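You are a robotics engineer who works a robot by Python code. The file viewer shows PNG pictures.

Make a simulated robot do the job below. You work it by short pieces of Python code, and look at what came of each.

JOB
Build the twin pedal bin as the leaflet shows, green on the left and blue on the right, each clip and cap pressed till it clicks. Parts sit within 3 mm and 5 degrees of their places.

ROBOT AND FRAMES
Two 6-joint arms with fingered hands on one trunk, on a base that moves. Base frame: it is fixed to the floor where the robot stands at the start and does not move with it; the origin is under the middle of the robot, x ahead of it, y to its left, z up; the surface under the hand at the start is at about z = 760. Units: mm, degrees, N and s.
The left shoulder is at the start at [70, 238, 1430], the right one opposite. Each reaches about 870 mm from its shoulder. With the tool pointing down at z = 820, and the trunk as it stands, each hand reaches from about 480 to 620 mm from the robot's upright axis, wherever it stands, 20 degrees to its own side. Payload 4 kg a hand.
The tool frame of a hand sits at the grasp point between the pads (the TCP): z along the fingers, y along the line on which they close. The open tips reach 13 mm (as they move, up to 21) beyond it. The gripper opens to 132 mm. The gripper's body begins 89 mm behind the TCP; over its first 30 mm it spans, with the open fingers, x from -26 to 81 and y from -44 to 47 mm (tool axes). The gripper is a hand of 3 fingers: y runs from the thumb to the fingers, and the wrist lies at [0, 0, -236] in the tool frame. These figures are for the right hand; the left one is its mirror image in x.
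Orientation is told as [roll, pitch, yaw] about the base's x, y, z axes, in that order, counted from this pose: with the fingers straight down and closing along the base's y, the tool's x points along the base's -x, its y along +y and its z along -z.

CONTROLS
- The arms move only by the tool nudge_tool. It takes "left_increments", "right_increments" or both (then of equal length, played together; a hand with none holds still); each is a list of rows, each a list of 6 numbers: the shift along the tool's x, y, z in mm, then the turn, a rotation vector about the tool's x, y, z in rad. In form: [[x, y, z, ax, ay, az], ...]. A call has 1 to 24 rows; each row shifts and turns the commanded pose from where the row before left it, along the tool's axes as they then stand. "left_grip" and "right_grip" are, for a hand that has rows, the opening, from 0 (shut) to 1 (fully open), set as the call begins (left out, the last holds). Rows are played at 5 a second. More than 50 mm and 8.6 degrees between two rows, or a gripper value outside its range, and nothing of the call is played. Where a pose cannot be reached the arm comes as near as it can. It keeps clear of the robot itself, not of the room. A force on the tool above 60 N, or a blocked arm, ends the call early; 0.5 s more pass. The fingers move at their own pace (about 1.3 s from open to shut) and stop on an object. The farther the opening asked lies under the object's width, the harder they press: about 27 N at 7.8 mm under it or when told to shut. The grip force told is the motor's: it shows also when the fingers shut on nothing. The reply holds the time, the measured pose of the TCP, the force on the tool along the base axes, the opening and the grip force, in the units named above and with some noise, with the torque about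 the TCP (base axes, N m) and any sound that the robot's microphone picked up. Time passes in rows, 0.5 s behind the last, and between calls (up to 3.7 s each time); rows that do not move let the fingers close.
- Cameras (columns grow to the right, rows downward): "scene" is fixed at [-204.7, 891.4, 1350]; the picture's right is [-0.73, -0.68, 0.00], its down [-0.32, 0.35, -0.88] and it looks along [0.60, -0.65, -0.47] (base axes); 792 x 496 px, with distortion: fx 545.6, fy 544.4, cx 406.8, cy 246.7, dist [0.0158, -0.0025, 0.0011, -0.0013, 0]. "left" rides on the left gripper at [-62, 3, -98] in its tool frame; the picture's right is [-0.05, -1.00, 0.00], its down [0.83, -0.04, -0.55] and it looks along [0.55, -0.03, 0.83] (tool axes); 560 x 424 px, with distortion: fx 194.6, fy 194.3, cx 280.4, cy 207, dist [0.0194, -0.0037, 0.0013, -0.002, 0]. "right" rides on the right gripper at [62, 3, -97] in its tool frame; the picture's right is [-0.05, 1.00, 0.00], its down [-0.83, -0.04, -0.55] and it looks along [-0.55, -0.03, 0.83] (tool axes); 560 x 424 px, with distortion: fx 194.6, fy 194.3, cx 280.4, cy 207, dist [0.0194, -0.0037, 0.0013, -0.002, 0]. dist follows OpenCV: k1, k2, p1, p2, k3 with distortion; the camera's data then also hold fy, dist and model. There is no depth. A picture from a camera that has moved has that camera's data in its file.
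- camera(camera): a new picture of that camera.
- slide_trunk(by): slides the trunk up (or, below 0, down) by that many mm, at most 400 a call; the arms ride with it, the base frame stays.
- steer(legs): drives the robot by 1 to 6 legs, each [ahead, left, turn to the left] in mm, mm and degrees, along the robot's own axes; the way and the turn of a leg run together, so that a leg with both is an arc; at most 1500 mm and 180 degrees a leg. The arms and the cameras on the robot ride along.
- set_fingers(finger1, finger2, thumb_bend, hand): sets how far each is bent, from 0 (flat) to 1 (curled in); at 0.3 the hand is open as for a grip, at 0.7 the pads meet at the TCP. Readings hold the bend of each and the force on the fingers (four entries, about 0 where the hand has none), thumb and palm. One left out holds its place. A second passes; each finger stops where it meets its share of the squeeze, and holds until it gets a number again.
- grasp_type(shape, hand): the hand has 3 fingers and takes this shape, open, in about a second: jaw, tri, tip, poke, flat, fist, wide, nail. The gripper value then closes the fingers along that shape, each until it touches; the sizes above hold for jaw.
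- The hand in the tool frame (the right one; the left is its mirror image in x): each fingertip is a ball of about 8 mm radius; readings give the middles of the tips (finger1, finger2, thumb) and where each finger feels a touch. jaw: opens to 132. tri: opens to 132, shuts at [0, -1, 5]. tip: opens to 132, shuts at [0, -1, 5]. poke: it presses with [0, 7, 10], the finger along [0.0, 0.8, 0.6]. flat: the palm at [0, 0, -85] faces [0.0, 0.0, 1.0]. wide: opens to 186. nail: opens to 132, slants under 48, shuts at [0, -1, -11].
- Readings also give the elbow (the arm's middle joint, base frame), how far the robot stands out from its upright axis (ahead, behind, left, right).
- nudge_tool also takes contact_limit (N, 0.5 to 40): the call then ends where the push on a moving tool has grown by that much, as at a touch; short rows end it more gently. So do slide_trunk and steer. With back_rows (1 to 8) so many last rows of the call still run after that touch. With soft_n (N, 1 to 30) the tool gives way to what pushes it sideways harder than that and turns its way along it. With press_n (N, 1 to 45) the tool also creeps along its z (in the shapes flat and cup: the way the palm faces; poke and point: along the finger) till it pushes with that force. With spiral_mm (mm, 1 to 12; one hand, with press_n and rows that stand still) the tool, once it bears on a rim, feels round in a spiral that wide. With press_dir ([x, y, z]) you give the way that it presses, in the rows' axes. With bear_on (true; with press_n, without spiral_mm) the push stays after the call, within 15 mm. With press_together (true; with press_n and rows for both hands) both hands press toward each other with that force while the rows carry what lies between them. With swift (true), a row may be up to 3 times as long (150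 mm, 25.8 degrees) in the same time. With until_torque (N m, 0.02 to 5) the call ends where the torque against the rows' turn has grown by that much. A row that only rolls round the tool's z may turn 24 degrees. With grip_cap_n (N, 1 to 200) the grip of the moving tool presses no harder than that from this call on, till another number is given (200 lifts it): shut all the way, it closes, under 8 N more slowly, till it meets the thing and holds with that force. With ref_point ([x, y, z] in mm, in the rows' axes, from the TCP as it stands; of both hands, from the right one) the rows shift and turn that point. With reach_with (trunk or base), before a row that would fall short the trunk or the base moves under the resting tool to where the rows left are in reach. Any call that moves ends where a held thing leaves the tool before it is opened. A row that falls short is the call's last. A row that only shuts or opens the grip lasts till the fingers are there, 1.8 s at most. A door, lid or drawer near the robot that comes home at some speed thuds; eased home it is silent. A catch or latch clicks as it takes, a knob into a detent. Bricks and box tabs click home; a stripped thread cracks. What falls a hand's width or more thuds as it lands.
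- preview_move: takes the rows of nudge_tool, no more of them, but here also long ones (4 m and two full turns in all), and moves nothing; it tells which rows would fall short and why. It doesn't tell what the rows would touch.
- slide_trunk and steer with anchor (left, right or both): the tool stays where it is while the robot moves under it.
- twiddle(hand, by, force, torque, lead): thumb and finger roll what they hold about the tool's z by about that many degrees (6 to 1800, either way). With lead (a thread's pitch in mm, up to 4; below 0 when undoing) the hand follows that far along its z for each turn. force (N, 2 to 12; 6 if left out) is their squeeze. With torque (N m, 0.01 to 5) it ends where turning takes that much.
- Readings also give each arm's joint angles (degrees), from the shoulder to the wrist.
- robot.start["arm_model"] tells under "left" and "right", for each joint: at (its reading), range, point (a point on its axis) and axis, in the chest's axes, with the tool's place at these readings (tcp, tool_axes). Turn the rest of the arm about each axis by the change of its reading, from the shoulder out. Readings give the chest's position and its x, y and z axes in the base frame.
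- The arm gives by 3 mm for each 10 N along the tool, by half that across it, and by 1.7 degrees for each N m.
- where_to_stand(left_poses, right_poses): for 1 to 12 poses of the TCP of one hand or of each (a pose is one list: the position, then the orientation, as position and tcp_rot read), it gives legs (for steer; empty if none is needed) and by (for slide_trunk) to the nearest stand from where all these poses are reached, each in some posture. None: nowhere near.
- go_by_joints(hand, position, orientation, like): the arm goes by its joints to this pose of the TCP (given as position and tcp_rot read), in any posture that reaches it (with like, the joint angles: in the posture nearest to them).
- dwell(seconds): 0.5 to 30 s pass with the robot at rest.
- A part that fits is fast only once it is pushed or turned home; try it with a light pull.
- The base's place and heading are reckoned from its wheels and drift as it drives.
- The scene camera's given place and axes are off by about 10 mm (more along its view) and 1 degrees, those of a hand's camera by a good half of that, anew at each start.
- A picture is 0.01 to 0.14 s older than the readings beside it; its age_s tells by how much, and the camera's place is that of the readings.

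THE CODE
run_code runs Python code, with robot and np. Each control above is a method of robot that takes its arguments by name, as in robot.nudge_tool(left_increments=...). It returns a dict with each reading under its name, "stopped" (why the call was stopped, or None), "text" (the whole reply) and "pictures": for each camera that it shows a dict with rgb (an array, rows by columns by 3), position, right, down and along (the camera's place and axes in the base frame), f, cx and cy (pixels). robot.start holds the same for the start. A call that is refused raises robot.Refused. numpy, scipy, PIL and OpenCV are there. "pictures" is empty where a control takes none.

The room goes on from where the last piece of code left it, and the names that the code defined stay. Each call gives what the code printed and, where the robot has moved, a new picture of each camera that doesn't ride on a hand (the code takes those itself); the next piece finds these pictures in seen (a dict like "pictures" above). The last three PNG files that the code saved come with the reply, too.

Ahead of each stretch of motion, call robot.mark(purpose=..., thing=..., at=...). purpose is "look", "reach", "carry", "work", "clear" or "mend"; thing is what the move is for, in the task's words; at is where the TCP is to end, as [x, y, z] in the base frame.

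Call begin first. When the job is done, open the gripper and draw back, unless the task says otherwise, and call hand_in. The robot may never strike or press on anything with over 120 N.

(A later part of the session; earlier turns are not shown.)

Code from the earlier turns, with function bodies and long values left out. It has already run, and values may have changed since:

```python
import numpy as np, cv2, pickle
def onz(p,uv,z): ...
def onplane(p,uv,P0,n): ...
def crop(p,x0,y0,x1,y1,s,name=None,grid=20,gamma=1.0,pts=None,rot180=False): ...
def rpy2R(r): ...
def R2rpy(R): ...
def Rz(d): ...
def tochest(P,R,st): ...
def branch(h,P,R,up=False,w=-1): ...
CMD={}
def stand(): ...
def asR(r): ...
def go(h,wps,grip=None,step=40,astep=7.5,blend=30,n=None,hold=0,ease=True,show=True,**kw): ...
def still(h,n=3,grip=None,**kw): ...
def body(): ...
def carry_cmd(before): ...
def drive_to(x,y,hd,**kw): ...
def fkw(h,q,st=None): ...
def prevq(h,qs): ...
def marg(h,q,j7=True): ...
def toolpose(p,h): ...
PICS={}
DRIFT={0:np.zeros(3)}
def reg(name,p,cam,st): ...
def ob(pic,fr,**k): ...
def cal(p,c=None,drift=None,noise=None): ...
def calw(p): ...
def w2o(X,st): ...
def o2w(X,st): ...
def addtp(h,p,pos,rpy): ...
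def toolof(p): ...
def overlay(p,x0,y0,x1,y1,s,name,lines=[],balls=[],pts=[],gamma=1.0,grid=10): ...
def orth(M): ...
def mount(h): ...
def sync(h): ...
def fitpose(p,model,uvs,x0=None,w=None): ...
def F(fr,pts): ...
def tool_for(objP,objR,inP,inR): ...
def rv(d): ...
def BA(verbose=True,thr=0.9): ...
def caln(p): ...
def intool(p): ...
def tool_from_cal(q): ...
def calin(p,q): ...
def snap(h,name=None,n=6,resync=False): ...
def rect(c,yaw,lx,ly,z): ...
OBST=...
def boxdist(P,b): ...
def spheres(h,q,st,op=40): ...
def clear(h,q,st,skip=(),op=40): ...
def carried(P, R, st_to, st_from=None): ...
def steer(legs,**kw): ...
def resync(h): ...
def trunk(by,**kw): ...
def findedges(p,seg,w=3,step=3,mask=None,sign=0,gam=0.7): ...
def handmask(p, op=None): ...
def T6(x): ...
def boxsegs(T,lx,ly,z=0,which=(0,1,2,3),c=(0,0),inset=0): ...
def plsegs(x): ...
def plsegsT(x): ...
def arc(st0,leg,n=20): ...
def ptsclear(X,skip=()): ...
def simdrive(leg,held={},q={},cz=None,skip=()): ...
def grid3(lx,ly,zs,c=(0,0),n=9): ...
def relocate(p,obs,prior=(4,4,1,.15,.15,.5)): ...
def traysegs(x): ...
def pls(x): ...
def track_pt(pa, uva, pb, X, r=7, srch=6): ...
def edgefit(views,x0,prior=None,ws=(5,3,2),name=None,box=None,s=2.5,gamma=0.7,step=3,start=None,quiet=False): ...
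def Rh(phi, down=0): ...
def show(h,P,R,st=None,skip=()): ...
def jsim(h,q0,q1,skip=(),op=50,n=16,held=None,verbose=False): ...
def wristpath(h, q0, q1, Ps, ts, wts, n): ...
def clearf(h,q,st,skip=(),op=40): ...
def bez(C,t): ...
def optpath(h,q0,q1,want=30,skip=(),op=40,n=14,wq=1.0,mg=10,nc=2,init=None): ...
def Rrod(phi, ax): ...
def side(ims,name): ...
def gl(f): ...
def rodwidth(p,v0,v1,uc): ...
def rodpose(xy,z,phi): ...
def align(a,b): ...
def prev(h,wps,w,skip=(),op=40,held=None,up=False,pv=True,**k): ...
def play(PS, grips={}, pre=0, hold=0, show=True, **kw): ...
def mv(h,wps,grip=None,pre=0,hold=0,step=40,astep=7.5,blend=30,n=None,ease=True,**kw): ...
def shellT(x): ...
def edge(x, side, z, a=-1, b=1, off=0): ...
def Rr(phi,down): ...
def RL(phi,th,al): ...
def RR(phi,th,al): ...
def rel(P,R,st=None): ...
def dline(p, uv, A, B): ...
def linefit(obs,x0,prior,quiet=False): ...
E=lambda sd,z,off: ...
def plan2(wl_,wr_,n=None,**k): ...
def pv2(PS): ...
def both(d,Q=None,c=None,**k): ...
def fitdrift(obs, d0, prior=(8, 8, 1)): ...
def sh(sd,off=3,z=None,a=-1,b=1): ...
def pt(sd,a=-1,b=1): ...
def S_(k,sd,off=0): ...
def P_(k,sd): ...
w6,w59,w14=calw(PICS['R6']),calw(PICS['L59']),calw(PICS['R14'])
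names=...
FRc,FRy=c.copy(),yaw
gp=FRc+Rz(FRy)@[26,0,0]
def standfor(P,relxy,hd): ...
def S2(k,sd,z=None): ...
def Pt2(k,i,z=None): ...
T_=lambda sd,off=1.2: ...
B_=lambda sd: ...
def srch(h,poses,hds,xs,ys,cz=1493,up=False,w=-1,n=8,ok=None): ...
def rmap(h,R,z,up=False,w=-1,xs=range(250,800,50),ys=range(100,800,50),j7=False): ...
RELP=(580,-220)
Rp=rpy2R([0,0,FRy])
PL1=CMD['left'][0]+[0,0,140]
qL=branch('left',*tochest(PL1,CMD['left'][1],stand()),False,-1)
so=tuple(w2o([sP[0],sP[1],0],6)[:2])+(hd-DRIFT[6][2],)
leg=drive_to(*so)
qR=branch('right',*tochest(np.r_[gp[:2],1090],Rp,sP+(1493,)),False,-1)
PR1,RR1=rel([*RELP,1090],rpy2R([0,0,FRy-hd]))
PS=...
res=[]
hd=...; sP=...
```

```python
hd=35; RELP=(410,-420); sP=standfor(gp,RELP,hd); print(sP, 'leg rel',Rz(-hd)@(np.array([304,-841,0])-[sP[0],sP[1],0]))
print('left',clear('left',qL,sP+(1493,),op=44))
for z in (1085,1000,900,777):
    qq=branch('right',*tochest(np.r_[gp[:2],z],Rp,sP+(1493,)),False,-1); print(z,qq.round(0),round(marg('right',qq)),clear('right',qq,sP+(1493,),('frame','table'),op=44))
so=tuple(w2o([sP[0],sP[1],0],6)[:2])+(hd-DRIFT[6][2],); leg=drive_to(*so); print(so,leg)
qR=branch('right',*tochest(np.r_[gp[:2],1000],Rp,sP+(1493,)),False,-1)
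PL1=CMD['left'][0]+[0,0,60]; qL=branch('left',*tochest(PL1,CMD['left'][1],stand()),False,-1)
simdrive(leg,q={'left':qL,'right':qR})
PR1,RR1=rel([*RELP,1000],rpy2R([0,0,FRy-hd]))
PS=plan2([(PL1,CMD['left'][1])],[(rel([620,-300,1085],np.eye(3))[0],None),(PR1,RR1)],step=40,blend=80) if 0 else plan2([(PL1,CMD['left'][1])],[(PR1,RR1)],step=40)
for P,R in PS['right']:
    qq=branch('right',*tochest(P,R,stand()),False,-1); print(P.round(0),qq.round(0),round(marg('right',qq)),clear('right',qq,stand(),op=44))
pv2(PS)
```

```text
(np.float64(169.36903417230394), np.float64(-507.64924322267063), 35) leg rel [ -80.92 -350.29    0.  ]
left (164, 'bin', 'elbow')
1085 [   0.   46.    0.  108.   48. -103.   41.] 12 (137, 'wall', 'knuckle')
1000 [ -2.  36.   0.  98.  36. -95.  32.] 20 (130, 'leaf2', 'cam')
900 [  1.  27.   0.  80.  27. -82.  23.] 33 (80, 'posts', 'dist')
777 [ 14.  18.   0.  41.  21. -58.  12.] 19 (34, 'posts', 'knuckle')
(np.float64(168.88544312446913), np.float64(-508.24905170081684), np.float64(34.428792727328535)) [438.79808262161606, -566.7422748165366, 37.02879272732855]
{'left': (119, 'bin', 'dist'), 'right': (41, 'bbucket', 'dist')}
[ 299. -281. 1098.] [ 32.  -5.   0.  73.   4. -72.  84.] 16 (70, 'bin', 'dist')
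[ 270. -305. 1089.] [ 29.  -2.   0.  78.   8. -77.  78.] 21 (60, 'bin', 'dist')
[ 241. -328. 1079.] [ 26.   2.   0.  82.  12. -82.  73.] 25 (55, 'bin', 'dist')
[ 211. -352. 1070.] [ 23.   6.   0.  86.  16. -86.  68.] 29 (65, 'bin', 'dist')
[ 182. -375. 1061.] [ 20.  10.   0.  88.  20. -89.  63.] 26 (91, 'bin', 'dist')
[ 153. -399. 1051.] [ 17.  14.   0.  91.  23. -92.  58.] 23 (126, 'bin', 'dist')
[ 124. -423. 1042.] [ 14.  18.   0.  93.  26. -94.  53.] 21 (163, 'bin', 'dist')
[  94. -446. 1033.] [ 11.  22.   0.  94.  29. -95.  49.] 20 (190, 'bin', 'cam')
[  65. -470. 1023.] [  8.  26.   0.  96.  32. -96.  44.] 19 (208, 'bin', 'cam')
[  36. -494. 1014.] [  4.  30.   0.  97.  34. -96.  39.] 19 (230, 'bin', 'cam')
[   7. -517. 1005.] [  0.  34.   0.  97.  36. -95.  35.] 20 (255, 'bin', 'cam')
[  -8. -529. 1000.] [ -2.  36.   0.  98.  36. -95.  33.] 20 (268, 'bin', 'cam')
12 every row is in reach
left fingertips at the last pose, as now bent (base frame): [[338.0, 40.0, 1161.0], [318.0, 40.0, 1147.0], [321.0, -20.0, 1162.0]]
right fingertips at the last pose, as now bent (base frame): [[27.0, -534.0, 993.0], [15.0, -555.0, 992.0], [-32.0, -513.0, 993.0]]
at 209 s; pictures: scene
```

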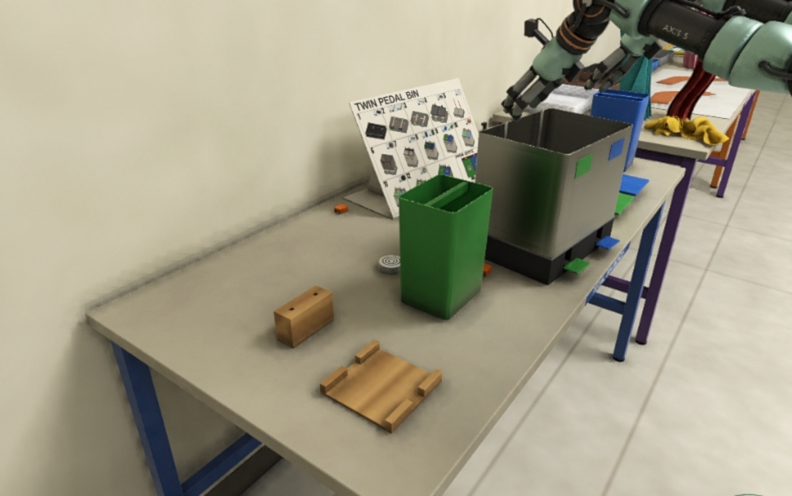

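```python
PR1,RR1=rel([*RELP,1045],rpy2R([0,0,FRy-hd])); qR=branch('right',*tochest(PR1,RR1,stand()),False,-1)
simdrive(leg,q={'right':qR})
robot.mark(purpose='reach',thing='top frame',at=[746,-616,1045])
r=mv('right',[(PR1,RR1)],step=42)
r=steer([leg]); ST=7; DRIFT[7]=DRIFT[6].copy()
pr=snap('right','R16',8); pl=snap('left','L68',6)
crop(pr,0,0,560,424,2.4,'a.png',40,0.7);
```

```text
{'left': (62, 'bin', 'dist'), 'right': (80, 'bbucket', 'dist')}
right t 211.7 pos [  -6.4 -530.2 1043.9] err [ 1.57 -1.13 -1.1 ] [0.1 0.  0. ] F [0.2, -0.5, -1.3] M [0.01, -0.01, 0.03] w 43.6 ff [0.0, 0.0, 0.0, 0.0, 0.0, 0.0] q [-1.6, 41.9, 0.0, 104.4, 42.5, -98.9, 37.5] 
time: 216.4 | left_position: [690.3, -14.7, 1102.6] | left_tcp_rot: [-8.7, -35.1, 35.5] | left_force: [-0.2, 0.6, -0.5] | left_moment: [0.0, -0.01, -0.01] | left_gripper_width: 44.9 | left_grasp_force: 0.1 | left_finger forces: [0.0, 0.0, 0.0, 0.0, 0.1, 0.1] | left_fingertips: [[-12.2, 29.7, 5.1], [12.4, 29.7, 5.3], [0.0, -31.8, 3.6]] | left_joint angles: [31.9, -8.7, 0.0, 73.3, -0.9, -69.7, 91.0] | right_position: [753.9, -645.1, 1043.0] | right_tcp_rot: [0.1, 0.1, -83.8] | right_force: [0.3, -0.2, 0.7] | right_moment: [0.01, -0.02, 0.01] | right_gripper_width: 43.6 | right_grasp_force: 0.0 | right_finger forces: [0.1, 0.1, 0.1, 0.1, 0.0, 0.0] | right_fingertips: [[12.2, 30.7, 4.7], [-12.4, 29.9, 4.7], [0.1, -31.3, 4.3]] | right_joint angles: [-1.5, 41.8, 0.0, 104.4, 42.5, -98.9, 37.6] | robot x, y, heading: [177.1, -530.4, 33.9] | chest position: [181.4, -527.5, 1492.4]
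   left meas-cmd [-4.29  6.03 -0.33] [0.06 0.04 0.29]
   right meas-cmd [ 2.18  5.31 -2.  ] [ 0.11 -0.09  0.31]
R16 tool [ 752.68 -644.62 1042.71] [  0.03   0.09 -83.77] minus cmd [ 0.97  5.79 -2.29]
L68 tool [ 690.33  -13.84 1102.05] [ -8.74 -35.06  35.6 ] minus cmd [-4.26  6.89 -0.88]
at 216 s; pictures: scene, a.png
```

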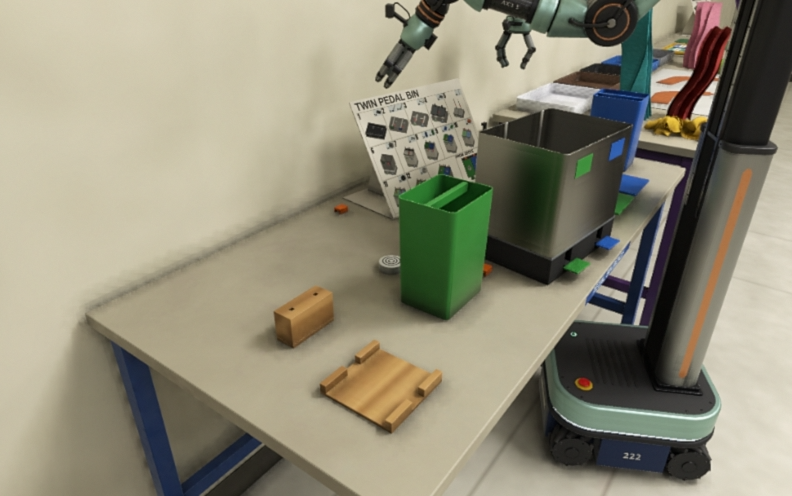

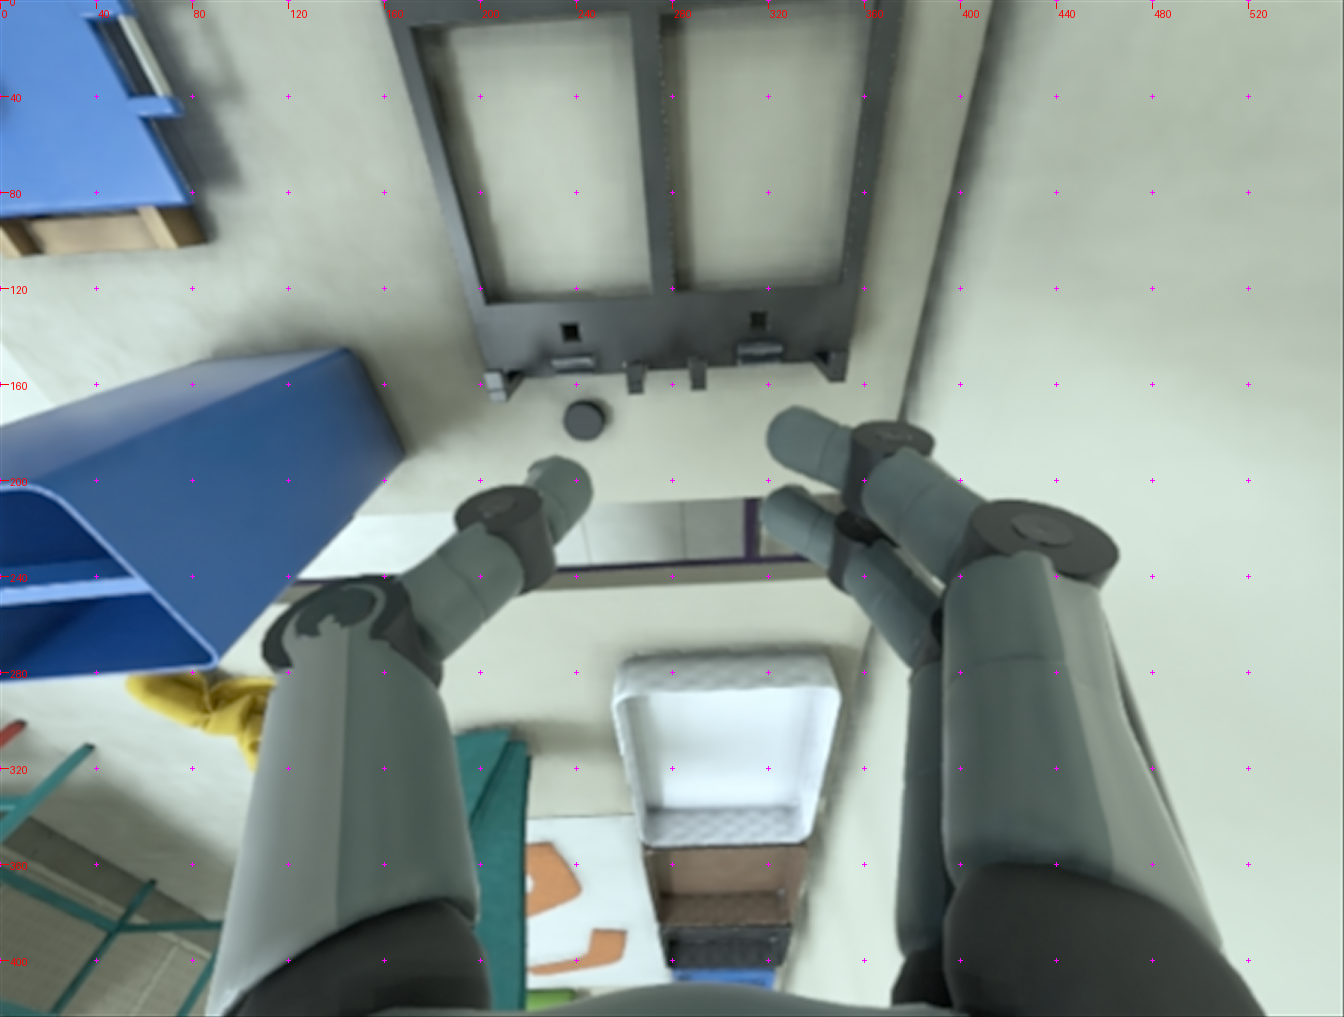

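```python
crop(pr,150,0,390,190,5.4,'a.png',10,0.55);
```

```text
at 216 s; pictures: a.png
```

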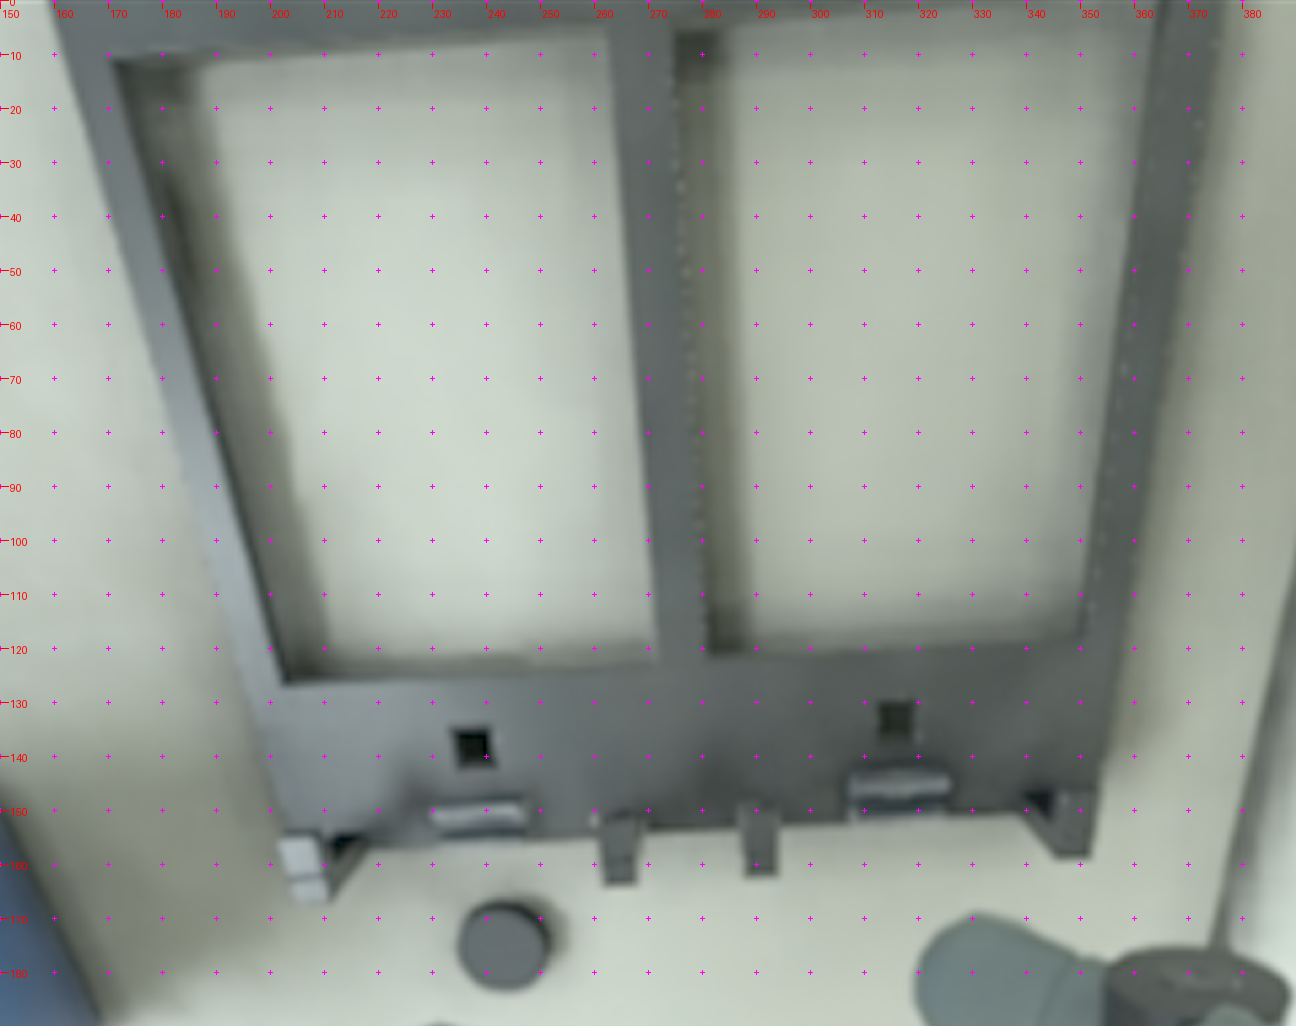

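```python
qr=cal(pr); q11=calw(PICS['R11'])
# x: pose now(3), pose world(3), z, xfront inner, xdeck, yinner, ybar, xrear, yhole ; holes fixed at x=77.5
def FP(k,f): return lambda x:shellT(x[3*k:3*k+3])([*f(x),x[6]])
def FLn(k,f): return lambda x:tuple(shellT(x[3*k:3*k+3])([*a,x[6]]) for a in f(x))
obs=[]
def addpts(q_,k,d):
    m=dict(oRfr=lambda x:(x[7],-x[9]),oRfl=lambda x:(x[7],-x[10]),oRrl=lambda x:(x[8],-x[10]),oRrr=lambda x:(x[8],-x[9]),oLfl=lambda x:(x[7],x[9]),oLfr=lambda x:(x[7],x[10]),oLrr=lambda x:(x[8],x[10]),oLrl=lambda x:(x[8],x[9]),hR=lambda x:(77.5,-x[12]),hL=lambda x:(77.5,x[12]))
    for n,uv in d.items():
        if n in m: obs.append((q_,FP(k,m[n]),[uv]))
addpts(qr,0,dict(oRfr=(170.3,11),oRfl=(262.7,5.8),oRrl=(271.8,122.7),oRrr=(202.3,126.8),oLfr=(274.7,5.2),oLrr=(280.5,121.5),hR=(237.6,138.3),hL=(315.8,133.6)))
addpts(q11,1,{k:v for k,v in names.items() if k not in ('oRfl','oLfl')})
obs.append((qr,FLn(0,lambda x:[(x[11],-130),(x[11],130)]),[(225,156.5),(275,153.8),(335,150.7)]))
xf=linefit(obs,[743,-585,-83,743,-585,-83,783.5,-89,54.5,127.3,9,109,70],[30,30,3,10,10,3,3,5,5,4,3,4,2])
print(((onz(qr,[(160,5),(186,100),(199,140),(356.5,130)],xf[6])-[xf[0],xf[1],0])@Rz(xf[2])).round(1), ((onz(qr,[(233.7,135),(241.5,141.8)],xf[6])-[xf[0],xf[1],0])@Rz(xf[2])).round(1))
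print('disc2 odom',onz(qr,[(243.3,175.5)],770))
```

```text
fit [ 738.33 -589.95  -83.74  743.98 -585.73  -83.15  781.68  -87.19   54.79  128.25    7.88  109.18   69.87] +- [0.33 0.77 0.15 1.96 1.79 0.26 2.5  1.22 0.67 0.92 0.36 0.82 0.67] res [0.7, 0.4, -0.3, -0.4, -0.4, 0.1, -0.4, -0.3, -0.2, -0.6, 0.1, 0.8, 0.2, -0.0, 0.4, 0.5, 0.0, -0.3, -0.0, 0.4, 0.8, -0.2, -0.4, -0.5, -0.1, 0.2, 0.4, -0.0, -0.2, 0.3, -0.3, 0.2, 0.1, -0.1, -0.0]
[[ -93.6 -140.2  781.7]
 [  14.1 -142.3  781.7]
 [  77.1 -139.7  781.7]
 [  74.5  140.1  781.7]] [[ 71.5 -76.2 781.7]
 [ 84.  -64.4 781.7]]
disc2 odom [ 681.28 -751.98  770.  ]
at 216 s; pictures: none, as the robot has not moved
```

```python
Ft=onz(w14,[(453,42)],782); n=Rz(FRy)[:,1]; print(Ft,onplane(w14,[(448.3,46.6)],Ft,Rz(FRy)[:,0]),onplane(w14,[(448.3,46.6),(490,39.5),(490,34.8),(468,45.7)],Ft,n))
GX=33
Gf=shellT(xf[:3])([GX,0,776.5]); Rg=rpy2R([0,0,xf[2]]); Pg=Gf-Rg@[0,-0.5,4.5]
robot.mark(purpose='reach',thing='top frame',at=Pg.round().tolist())
r=mv('right',[(Pg+[0,0,150],Rg),(Pg+[0,0,42],Rg)],grip=46,step=38,hold=2)
pr=snap('right','R17',8)
crop(pr,0,0,560,424,2.4,'a.png',20,0.6);
```

```text
[ 590.01 -504.33  782.  ] [ 591.36 -504.17  771.64] [[ 589.85 -502.97  773.57]
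 [ 597.37 -564.32  771.27]
 [ 596.34 -555.87  781.87]
 [ 593.95 -536.45  766.6 ]]
right t 218.6 pos [ 744.3 -618.2  820.9] err [ 1.88  4.5  -2.1 ] [0.1 0.1 0.6] F [0.15, -0.08, 0.08] M [0.02, -0.02, 0.01] w 45.1 ff [0.0, 0.0, 0.0, 0.0, 0.0, 0.1] q [6.6, 18.2, 0.0, 61.9, 19.4, -69.9, 18.3] 
R17 tool [ 744.35 -618.01  821.58] [ -0.13   0.03 -83.19] minus cmd [ 1.93  4.69 -1.42]
at 219 s; pictures: scene, a.png
```

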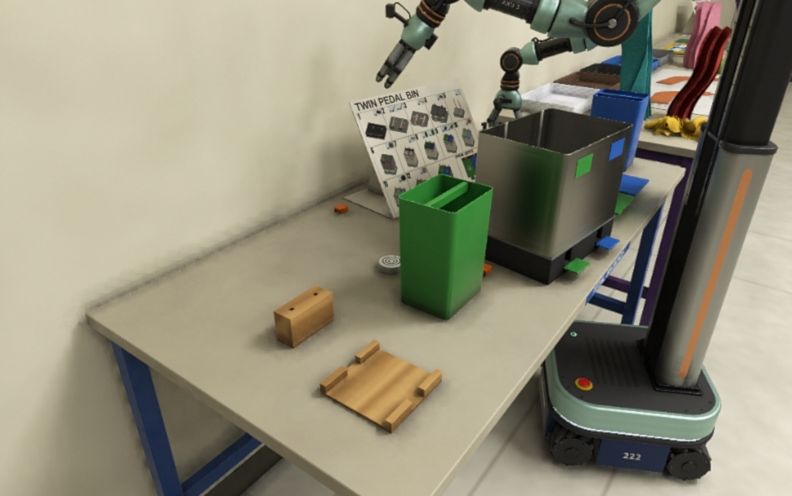

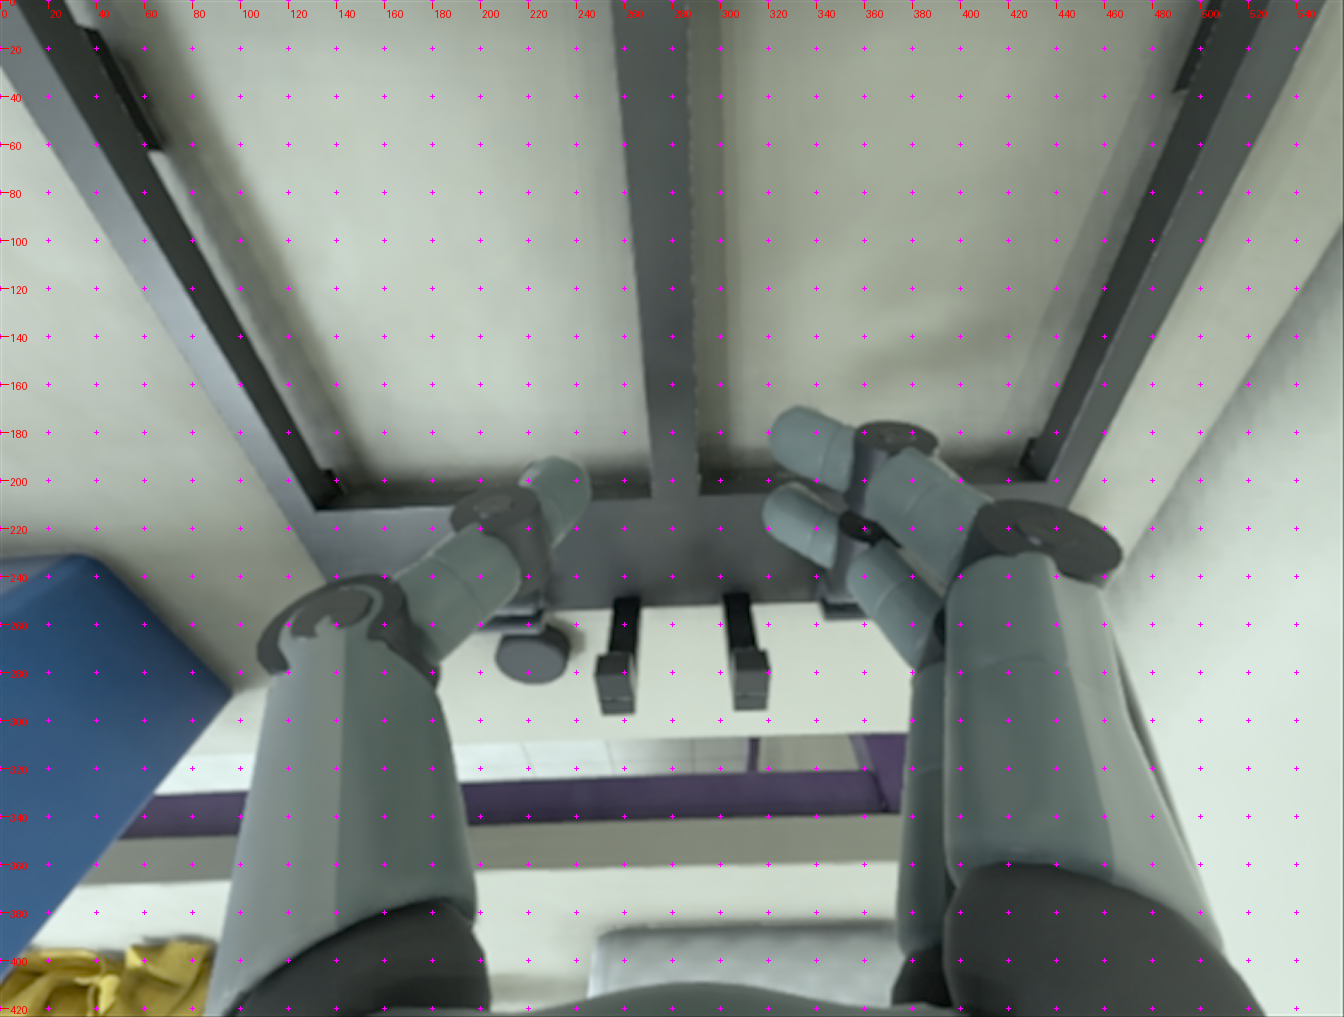

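```python
q17=cal(pr); q16=cal(PICS['R16'])
crop(pr,0,0,300,260,4.4,'a.png',10,0.55); crop(pr,260,0,560,260,4.4,'b.png',10,0.55);
```

```text
at 219 s; pictures: a.png, b.png
```

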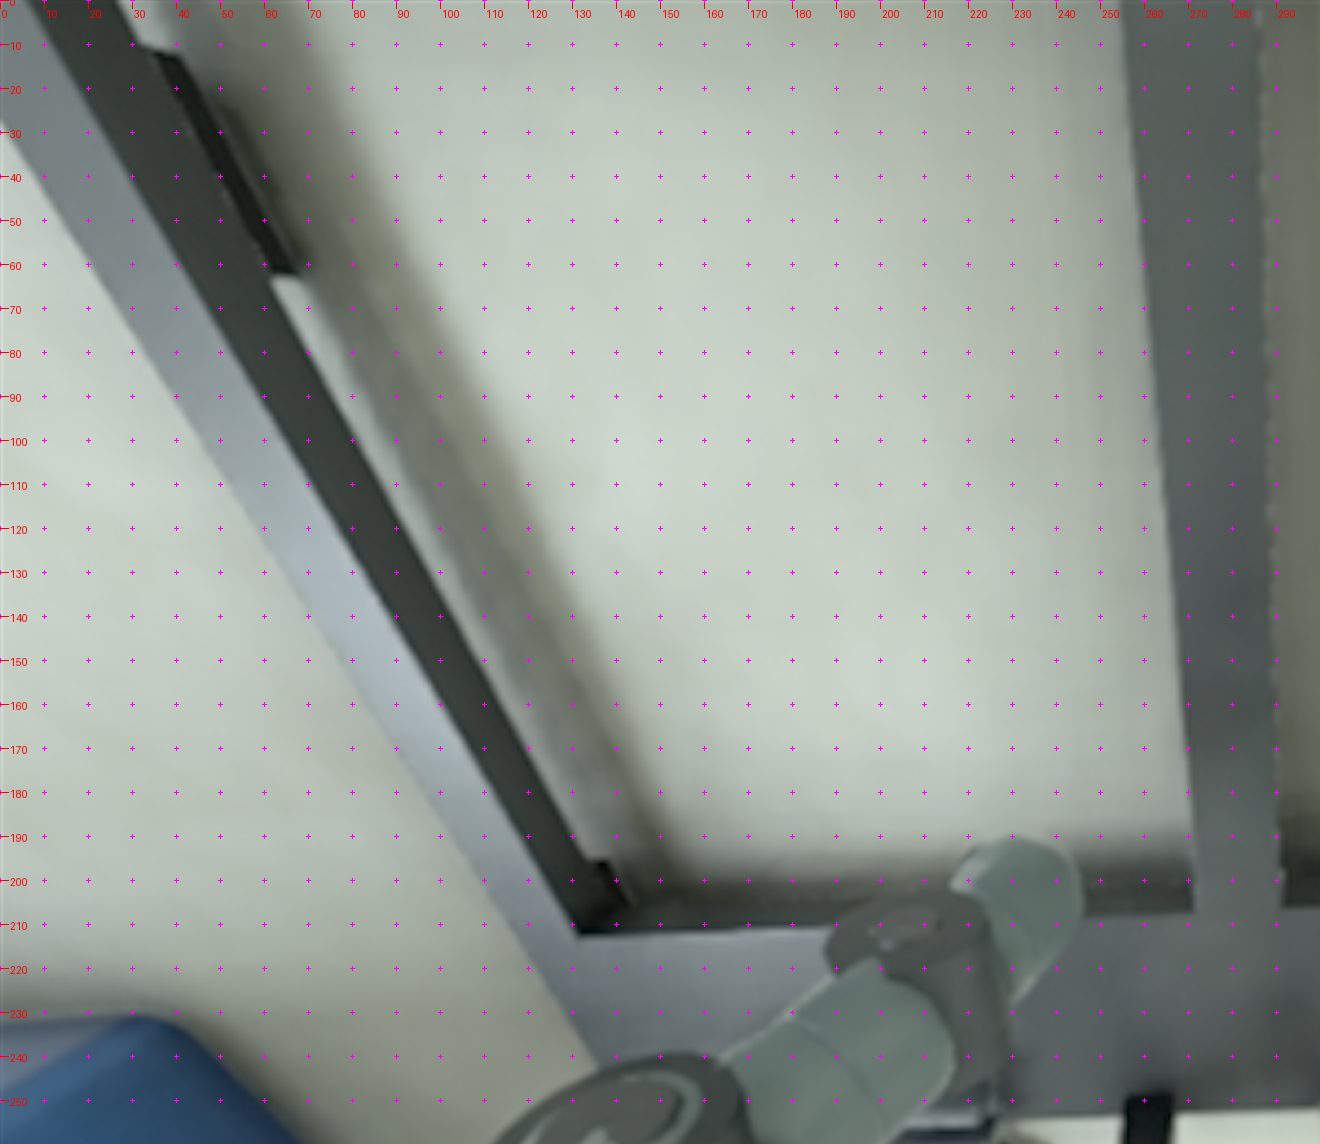

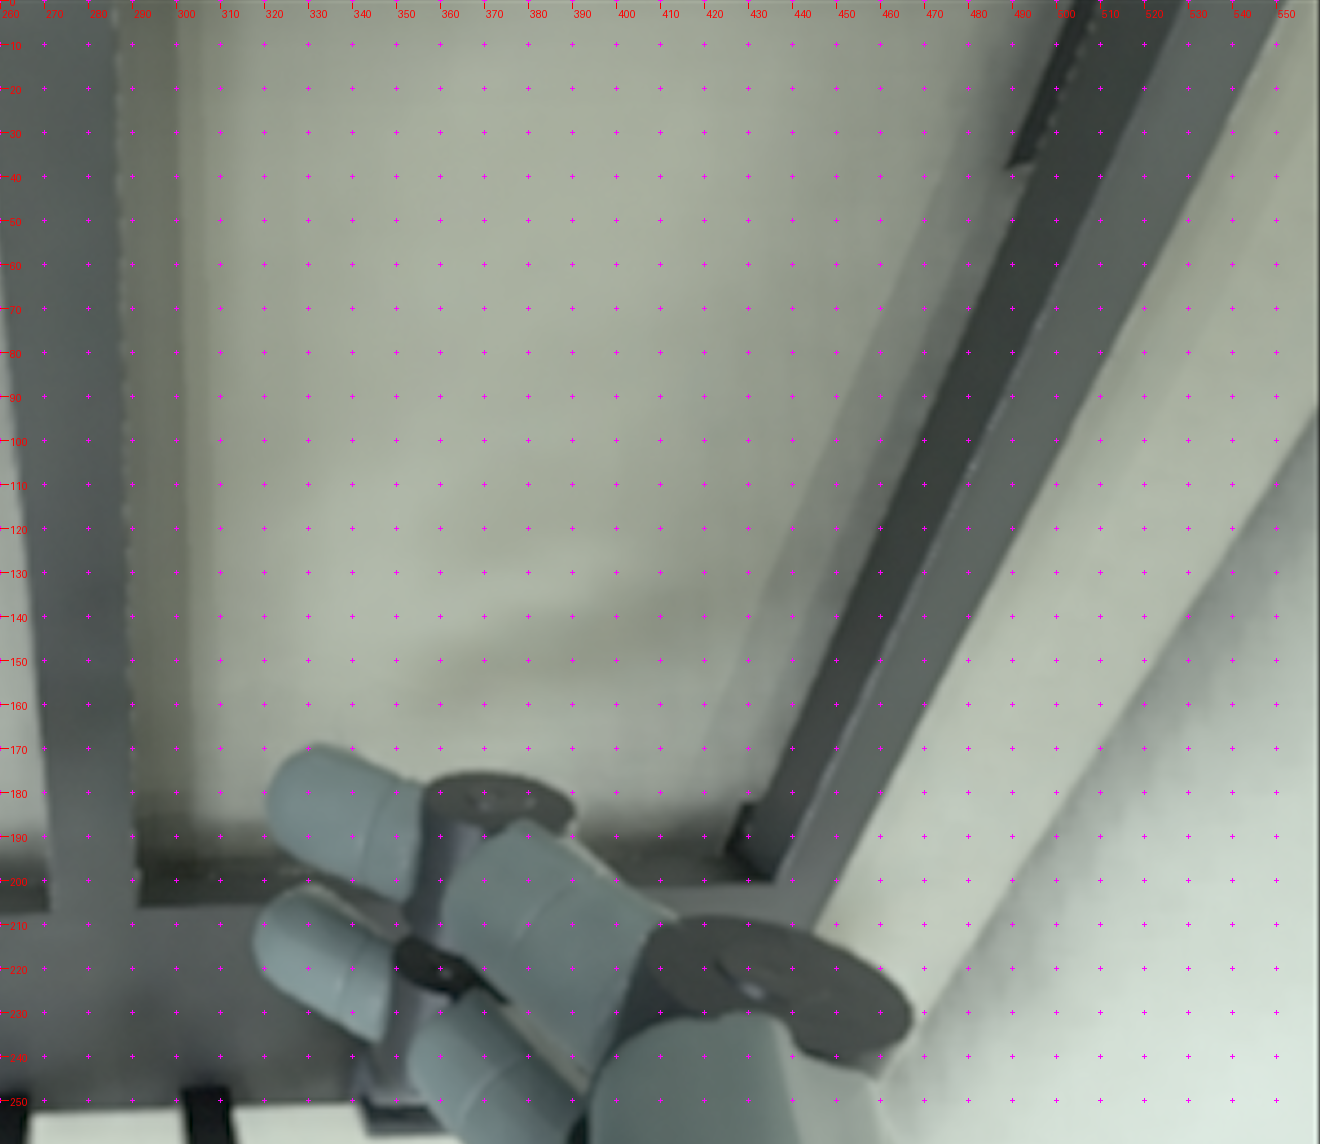

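```python
obs=[]
addpts(q16,1,dict(oRfr=(170.3,11),oRfl=(262.7,5.8),oRrl=(271.8,122.7),oRrr=(202.3,126.8),oLfr=(274.7,5.2),oLrr=(280.5,121.5),hR=(237.6,138.3),hL=(315.8,133.6)))
addpts(q17,0,dict(oRrr=(131,212.7),oRrl=(271.5,207.3),oLrr=(291.3,206),oLrl=(436,200.3)))
def SL(y,dz=lambda x:0): return lambda x:tuple(shellT(x[:3])([a,y(x),x[6]-dz(x)]) for a in (-70,70))
obs+=[(q17,SL(lambda x:-x[9]),[(12,10),(68,105),(105,168)]),(q17,SL(lambda x:x[9]),[(525,8),(481,105),(445,181)]),(q17,SL(lambda x:-x[13]),[(5,35),(75,147),(130,233)]),(q17,SL(lambda x:x[13]),[(547,8),(490,123),(450,200)]),
 (q17,SL(lambda x:-x[9],lambda x:x[14]),[(63,66),(100,133),(128,184)]),(q17,SL(lambda x:x[9],lambda x:x[14]),[(491,46),(459,122),(436,178)]),(q17,SL(lambda x:-x[10]),[(255.5,10),(263,105),(270,180)]),(q17,SL(lambda x:x[10]),[(286,10),(288,105),(290,180)]),
 (q17,FLn(0,lambda x:[(x[11],-130),(x[11],130)]),[(240,253.2),(290,251.6),(325,251)])]
xf2=linefit(obs,np.r_[xf[:3],xf[:3],xf[6:],140,10],[10,10,3,3,3,1,3,5,5,4,3,4,2,3,3])
Pt,Rt=toolof(pr); print((Pt+Rt@[0,-0.5,4.5]-[xf2[0],xf2[1],0])@Rz(xf2[2]), R2rpy(Rt))
```

```text
fit [ 739.27 -590.28  -83.41  738.35 -589.55  -83.77  781.65  -86.63   55.05  128.63    7.9   109.85   69.77  139.95   11.1 ] +- [0.13 1.1  0.08 0.32 0.65 0.16 1.06 0.81 0.79 0.97 0.15 1.   0.67 1.08 0.26] res [0.6, 0.5, -0.2, -0.2, -0.4, 0.0, -0.7, -0.5, -0.1, -0.4, 0.1, 0.7, 0.3, -0.3, 0.3, 0.3, 0.4, -0.1, 0.3, -0.4, -1.0, 0.2, 0.3, 0.3, 0.5, 0.1, 0.3, 0.7, -0.1, 0.3, 0.3, 1.1, 0.5, 1.1, 0.0, 0.5, -0.1, -0.3, -0.4, 0.3, -0.3, -1.3, -1.5, -0.3, -0.6, -0.7, -0.2, -0.3, -0.3, -0.1, 0.4]
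[ 28.14   1.36 817.08] [ -0.13   0.03 -83.19]
at 219 s; pictures: none, as the robot has not moved
```

```python
Pc,Rc=CMD['right']; d=Rz(xf2[2])@[5.4,-1.4,0]; Rn=Rz(-0.2)@Rc
robot.mark(purpose='reach',thing='top frame',at=(Pt+d+[0,0,-40.6]).round().tolist())
r=mv('right',[(Pc+d+[0,0,-20],Rn),(Pc+d+[0,0,-40.6],Rn)],grip=30,step=16,blend=5,hold=1)
pr=snap('right','R18',6); q18=cal(pr)
def framelines(x,z=None):
    T=shellT(x[:3]); z=781.7 if z is None else z
    return [[T([a,b,z]) for a,b in L] for L in ([(-86.6,-128.6),(55,-128.6),(55,-8),(-86.6,-8),(-86.6,-128.6)],[(-86.6,128.6),(55,128.6),(55,8),(-86.6,8),(-86.6,128.6)],[(-100,-140),(109.8,-140),(109.8,140),(-100,140),(-100,-140)])]
overlay(q18,0,0,560,424,2.4,'a.png',lines=framelines(xf2),grid=20,gamma=0.6)
Pt,Rt=toolof(pr); print((Pt+Rt@[0,-0.5,4.5]-[xf2[0],xf2[1],0])@Rz(xf2[2]))
```

```text
right t 219.8 pos [ 741.8 -623.3  783.7] err [0.15 4.93 1.3 ] [0.2 0.1 0.7] F [0.3, -0.7, 0.3] M [-0.01, -0.01, -0.03] w 29.8 ff [0.1, 0.0, 0.0, 0.0, 0.1, 0.0] q [10.9, 16.5, 0.0, 48.6, 18.7, -61.3, 14.9] 
R18 tool [ 741.57 -621.68  782.56] [ -0.13   0.05 -83.27] minus cmd [-0.08  6.55  0.16]
[ 31.46  -1.83 778.06]
at 220 s; pictures: scene, a.png
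```

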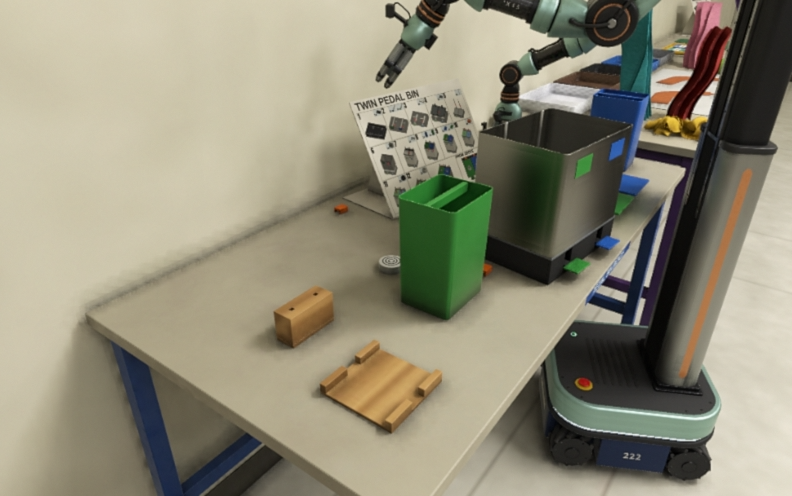

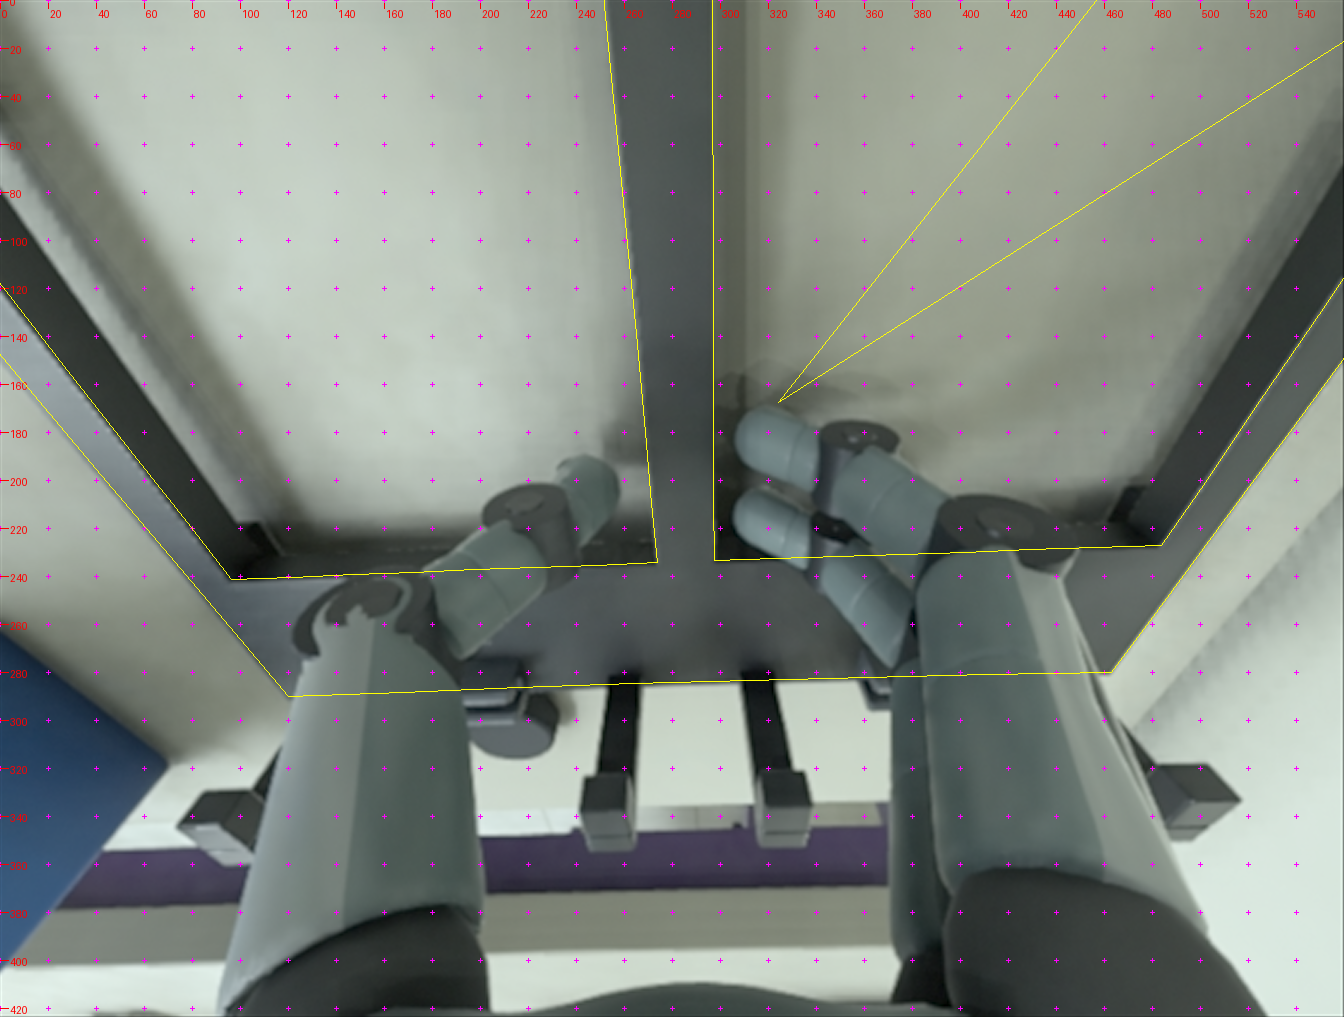

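```python
Pc,Rc=CMD['right']; d=Rz(xf2[2])@[1.5,1.3,-2.3]
r=mv('right',[(Pc+d,Rc)],grip=0,n=1,hold=6)
print(r['right_fingertips'],r['right_grasp_force'])
pr=snap('right','R19',6); q19=cal(pr)
Pt,Rt=toolof(pr); print((Pt+Rt@[0,-0.5,4.5]-[xf2[0],xf2[1],0])@Rz(xf2[2]))
def framelines(x,z=None):
    T=shellT(x[:3]); z=781.7 if z is None else z
    return [[T([a,b,z]) for a,b in L] for L in ([(-20,-128.6),(55,-128.6),(55,-8),(-50,-8)],[(-20,128.6),(55,128.6),(55,8),(-50,8)],[(-20,-140),(109.8,-140),(109.8,140),(-20,140)])]
overlay(q19,0,0,560,424,2.4,'a.png',lines=framelines(xf2),grid=20,gamma=0.6)
```

```text
right t 222.2 pos [ 743.8 -623.6  778.6] err [ 0.69  5.97 -1.5 ] [0.2 0.1 0.1] F [-0.02, -0.18, -0.03] M [0.03, -0.01, 0.05] w 11.5 ff [13.0, 11.7, 0.1, 0.0, 24.8, 0.1] q [11.8, 16.5, 0.0, 46.6, 18.8, -60.2, 14.8] [[10.6, 8.1, 5.1], [-12.6, 9.4, 5.1], [0.1, -7.1, 3.9]]
[[12.1, 14.1, 5.1], [-12.4, 14.4, 5.6], [0.1, -13.1, 3.6]] 27.1
R19 tool [ 744.71 -622.49  779.87] [ -0.18   0.13 -83.89] minus cmd [ 1.59  7.07 -0.23]
[ 32.62   1.19 775.37]
at 222 s; pictures: scene, a.png
```

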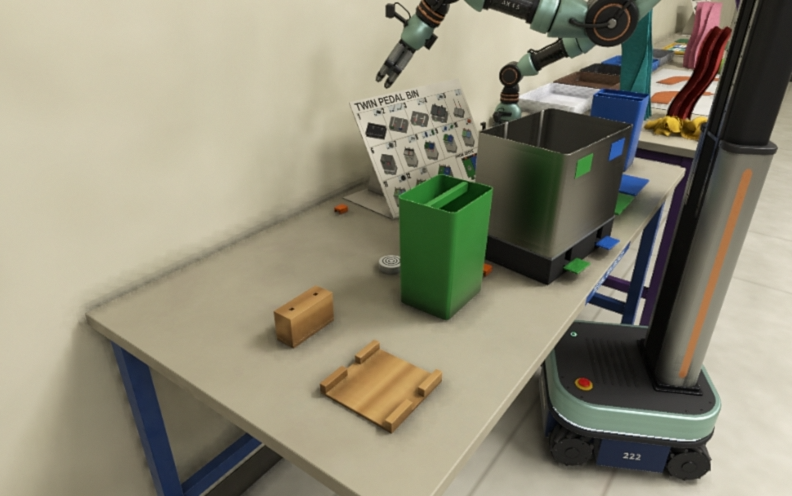

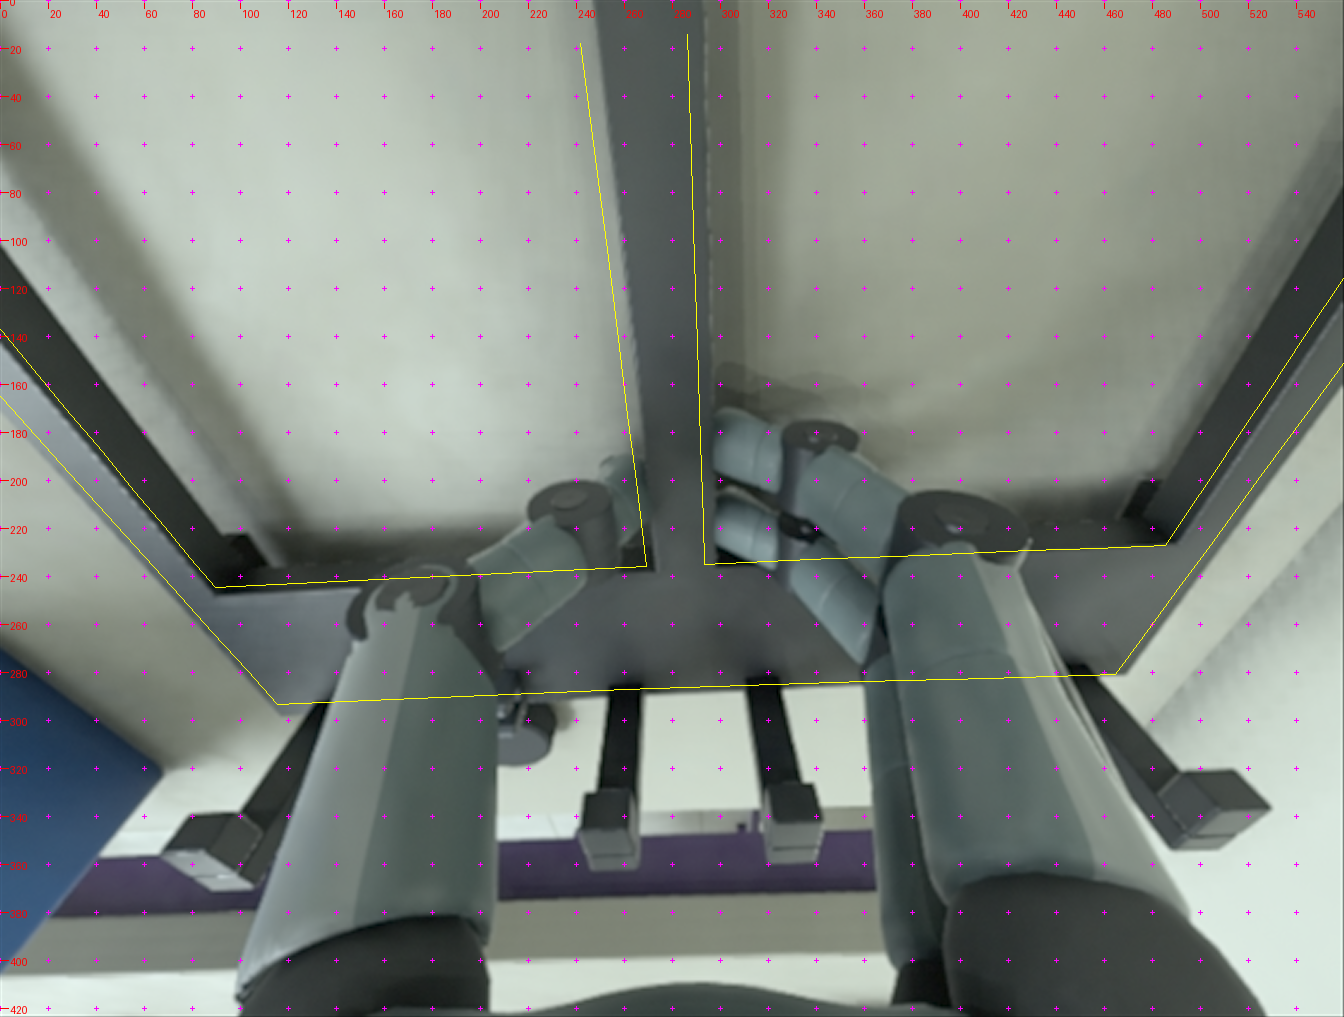

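```python
Pc,Rc=CMD['right']
robot.mark(purpose='carry',thing='top frame',at=[743,-623,1088])
r=mv('right',[(Pc+[0,0,30],Rc)],step=10,hold=2)
pr=snap('right','R20',6)
crop(pr,0,0,560,424,2.4,'a.png',20,0.6);
```

```text
right t 223.6 pos [ 744.8 -622.9  810.1] err [1.69 6.67 0.  ] [0.2 0.1 0.1] F [-0.25, 0.65, -1.37] M [0.01, -0.03, 0.0] w 11.5 ff [13.0, 11.8, 0.0, 0.0, 24.7, 0.0] q [7.3, 18.1, 0.0, 58.8, 19.7, -67.5, 17.7] [[11.3, 7.9, 4.9], [-11.9, 9.8, 5.1], [-0.3, -7.7, 3.5]]
R20 tool [ 743.05 -622.53  810.7 ] [ -0.28   0.11 -83.79] minus cmd [-0.07  7.03  0.6 ]
at 224 s; pictures: scene, a.png
```

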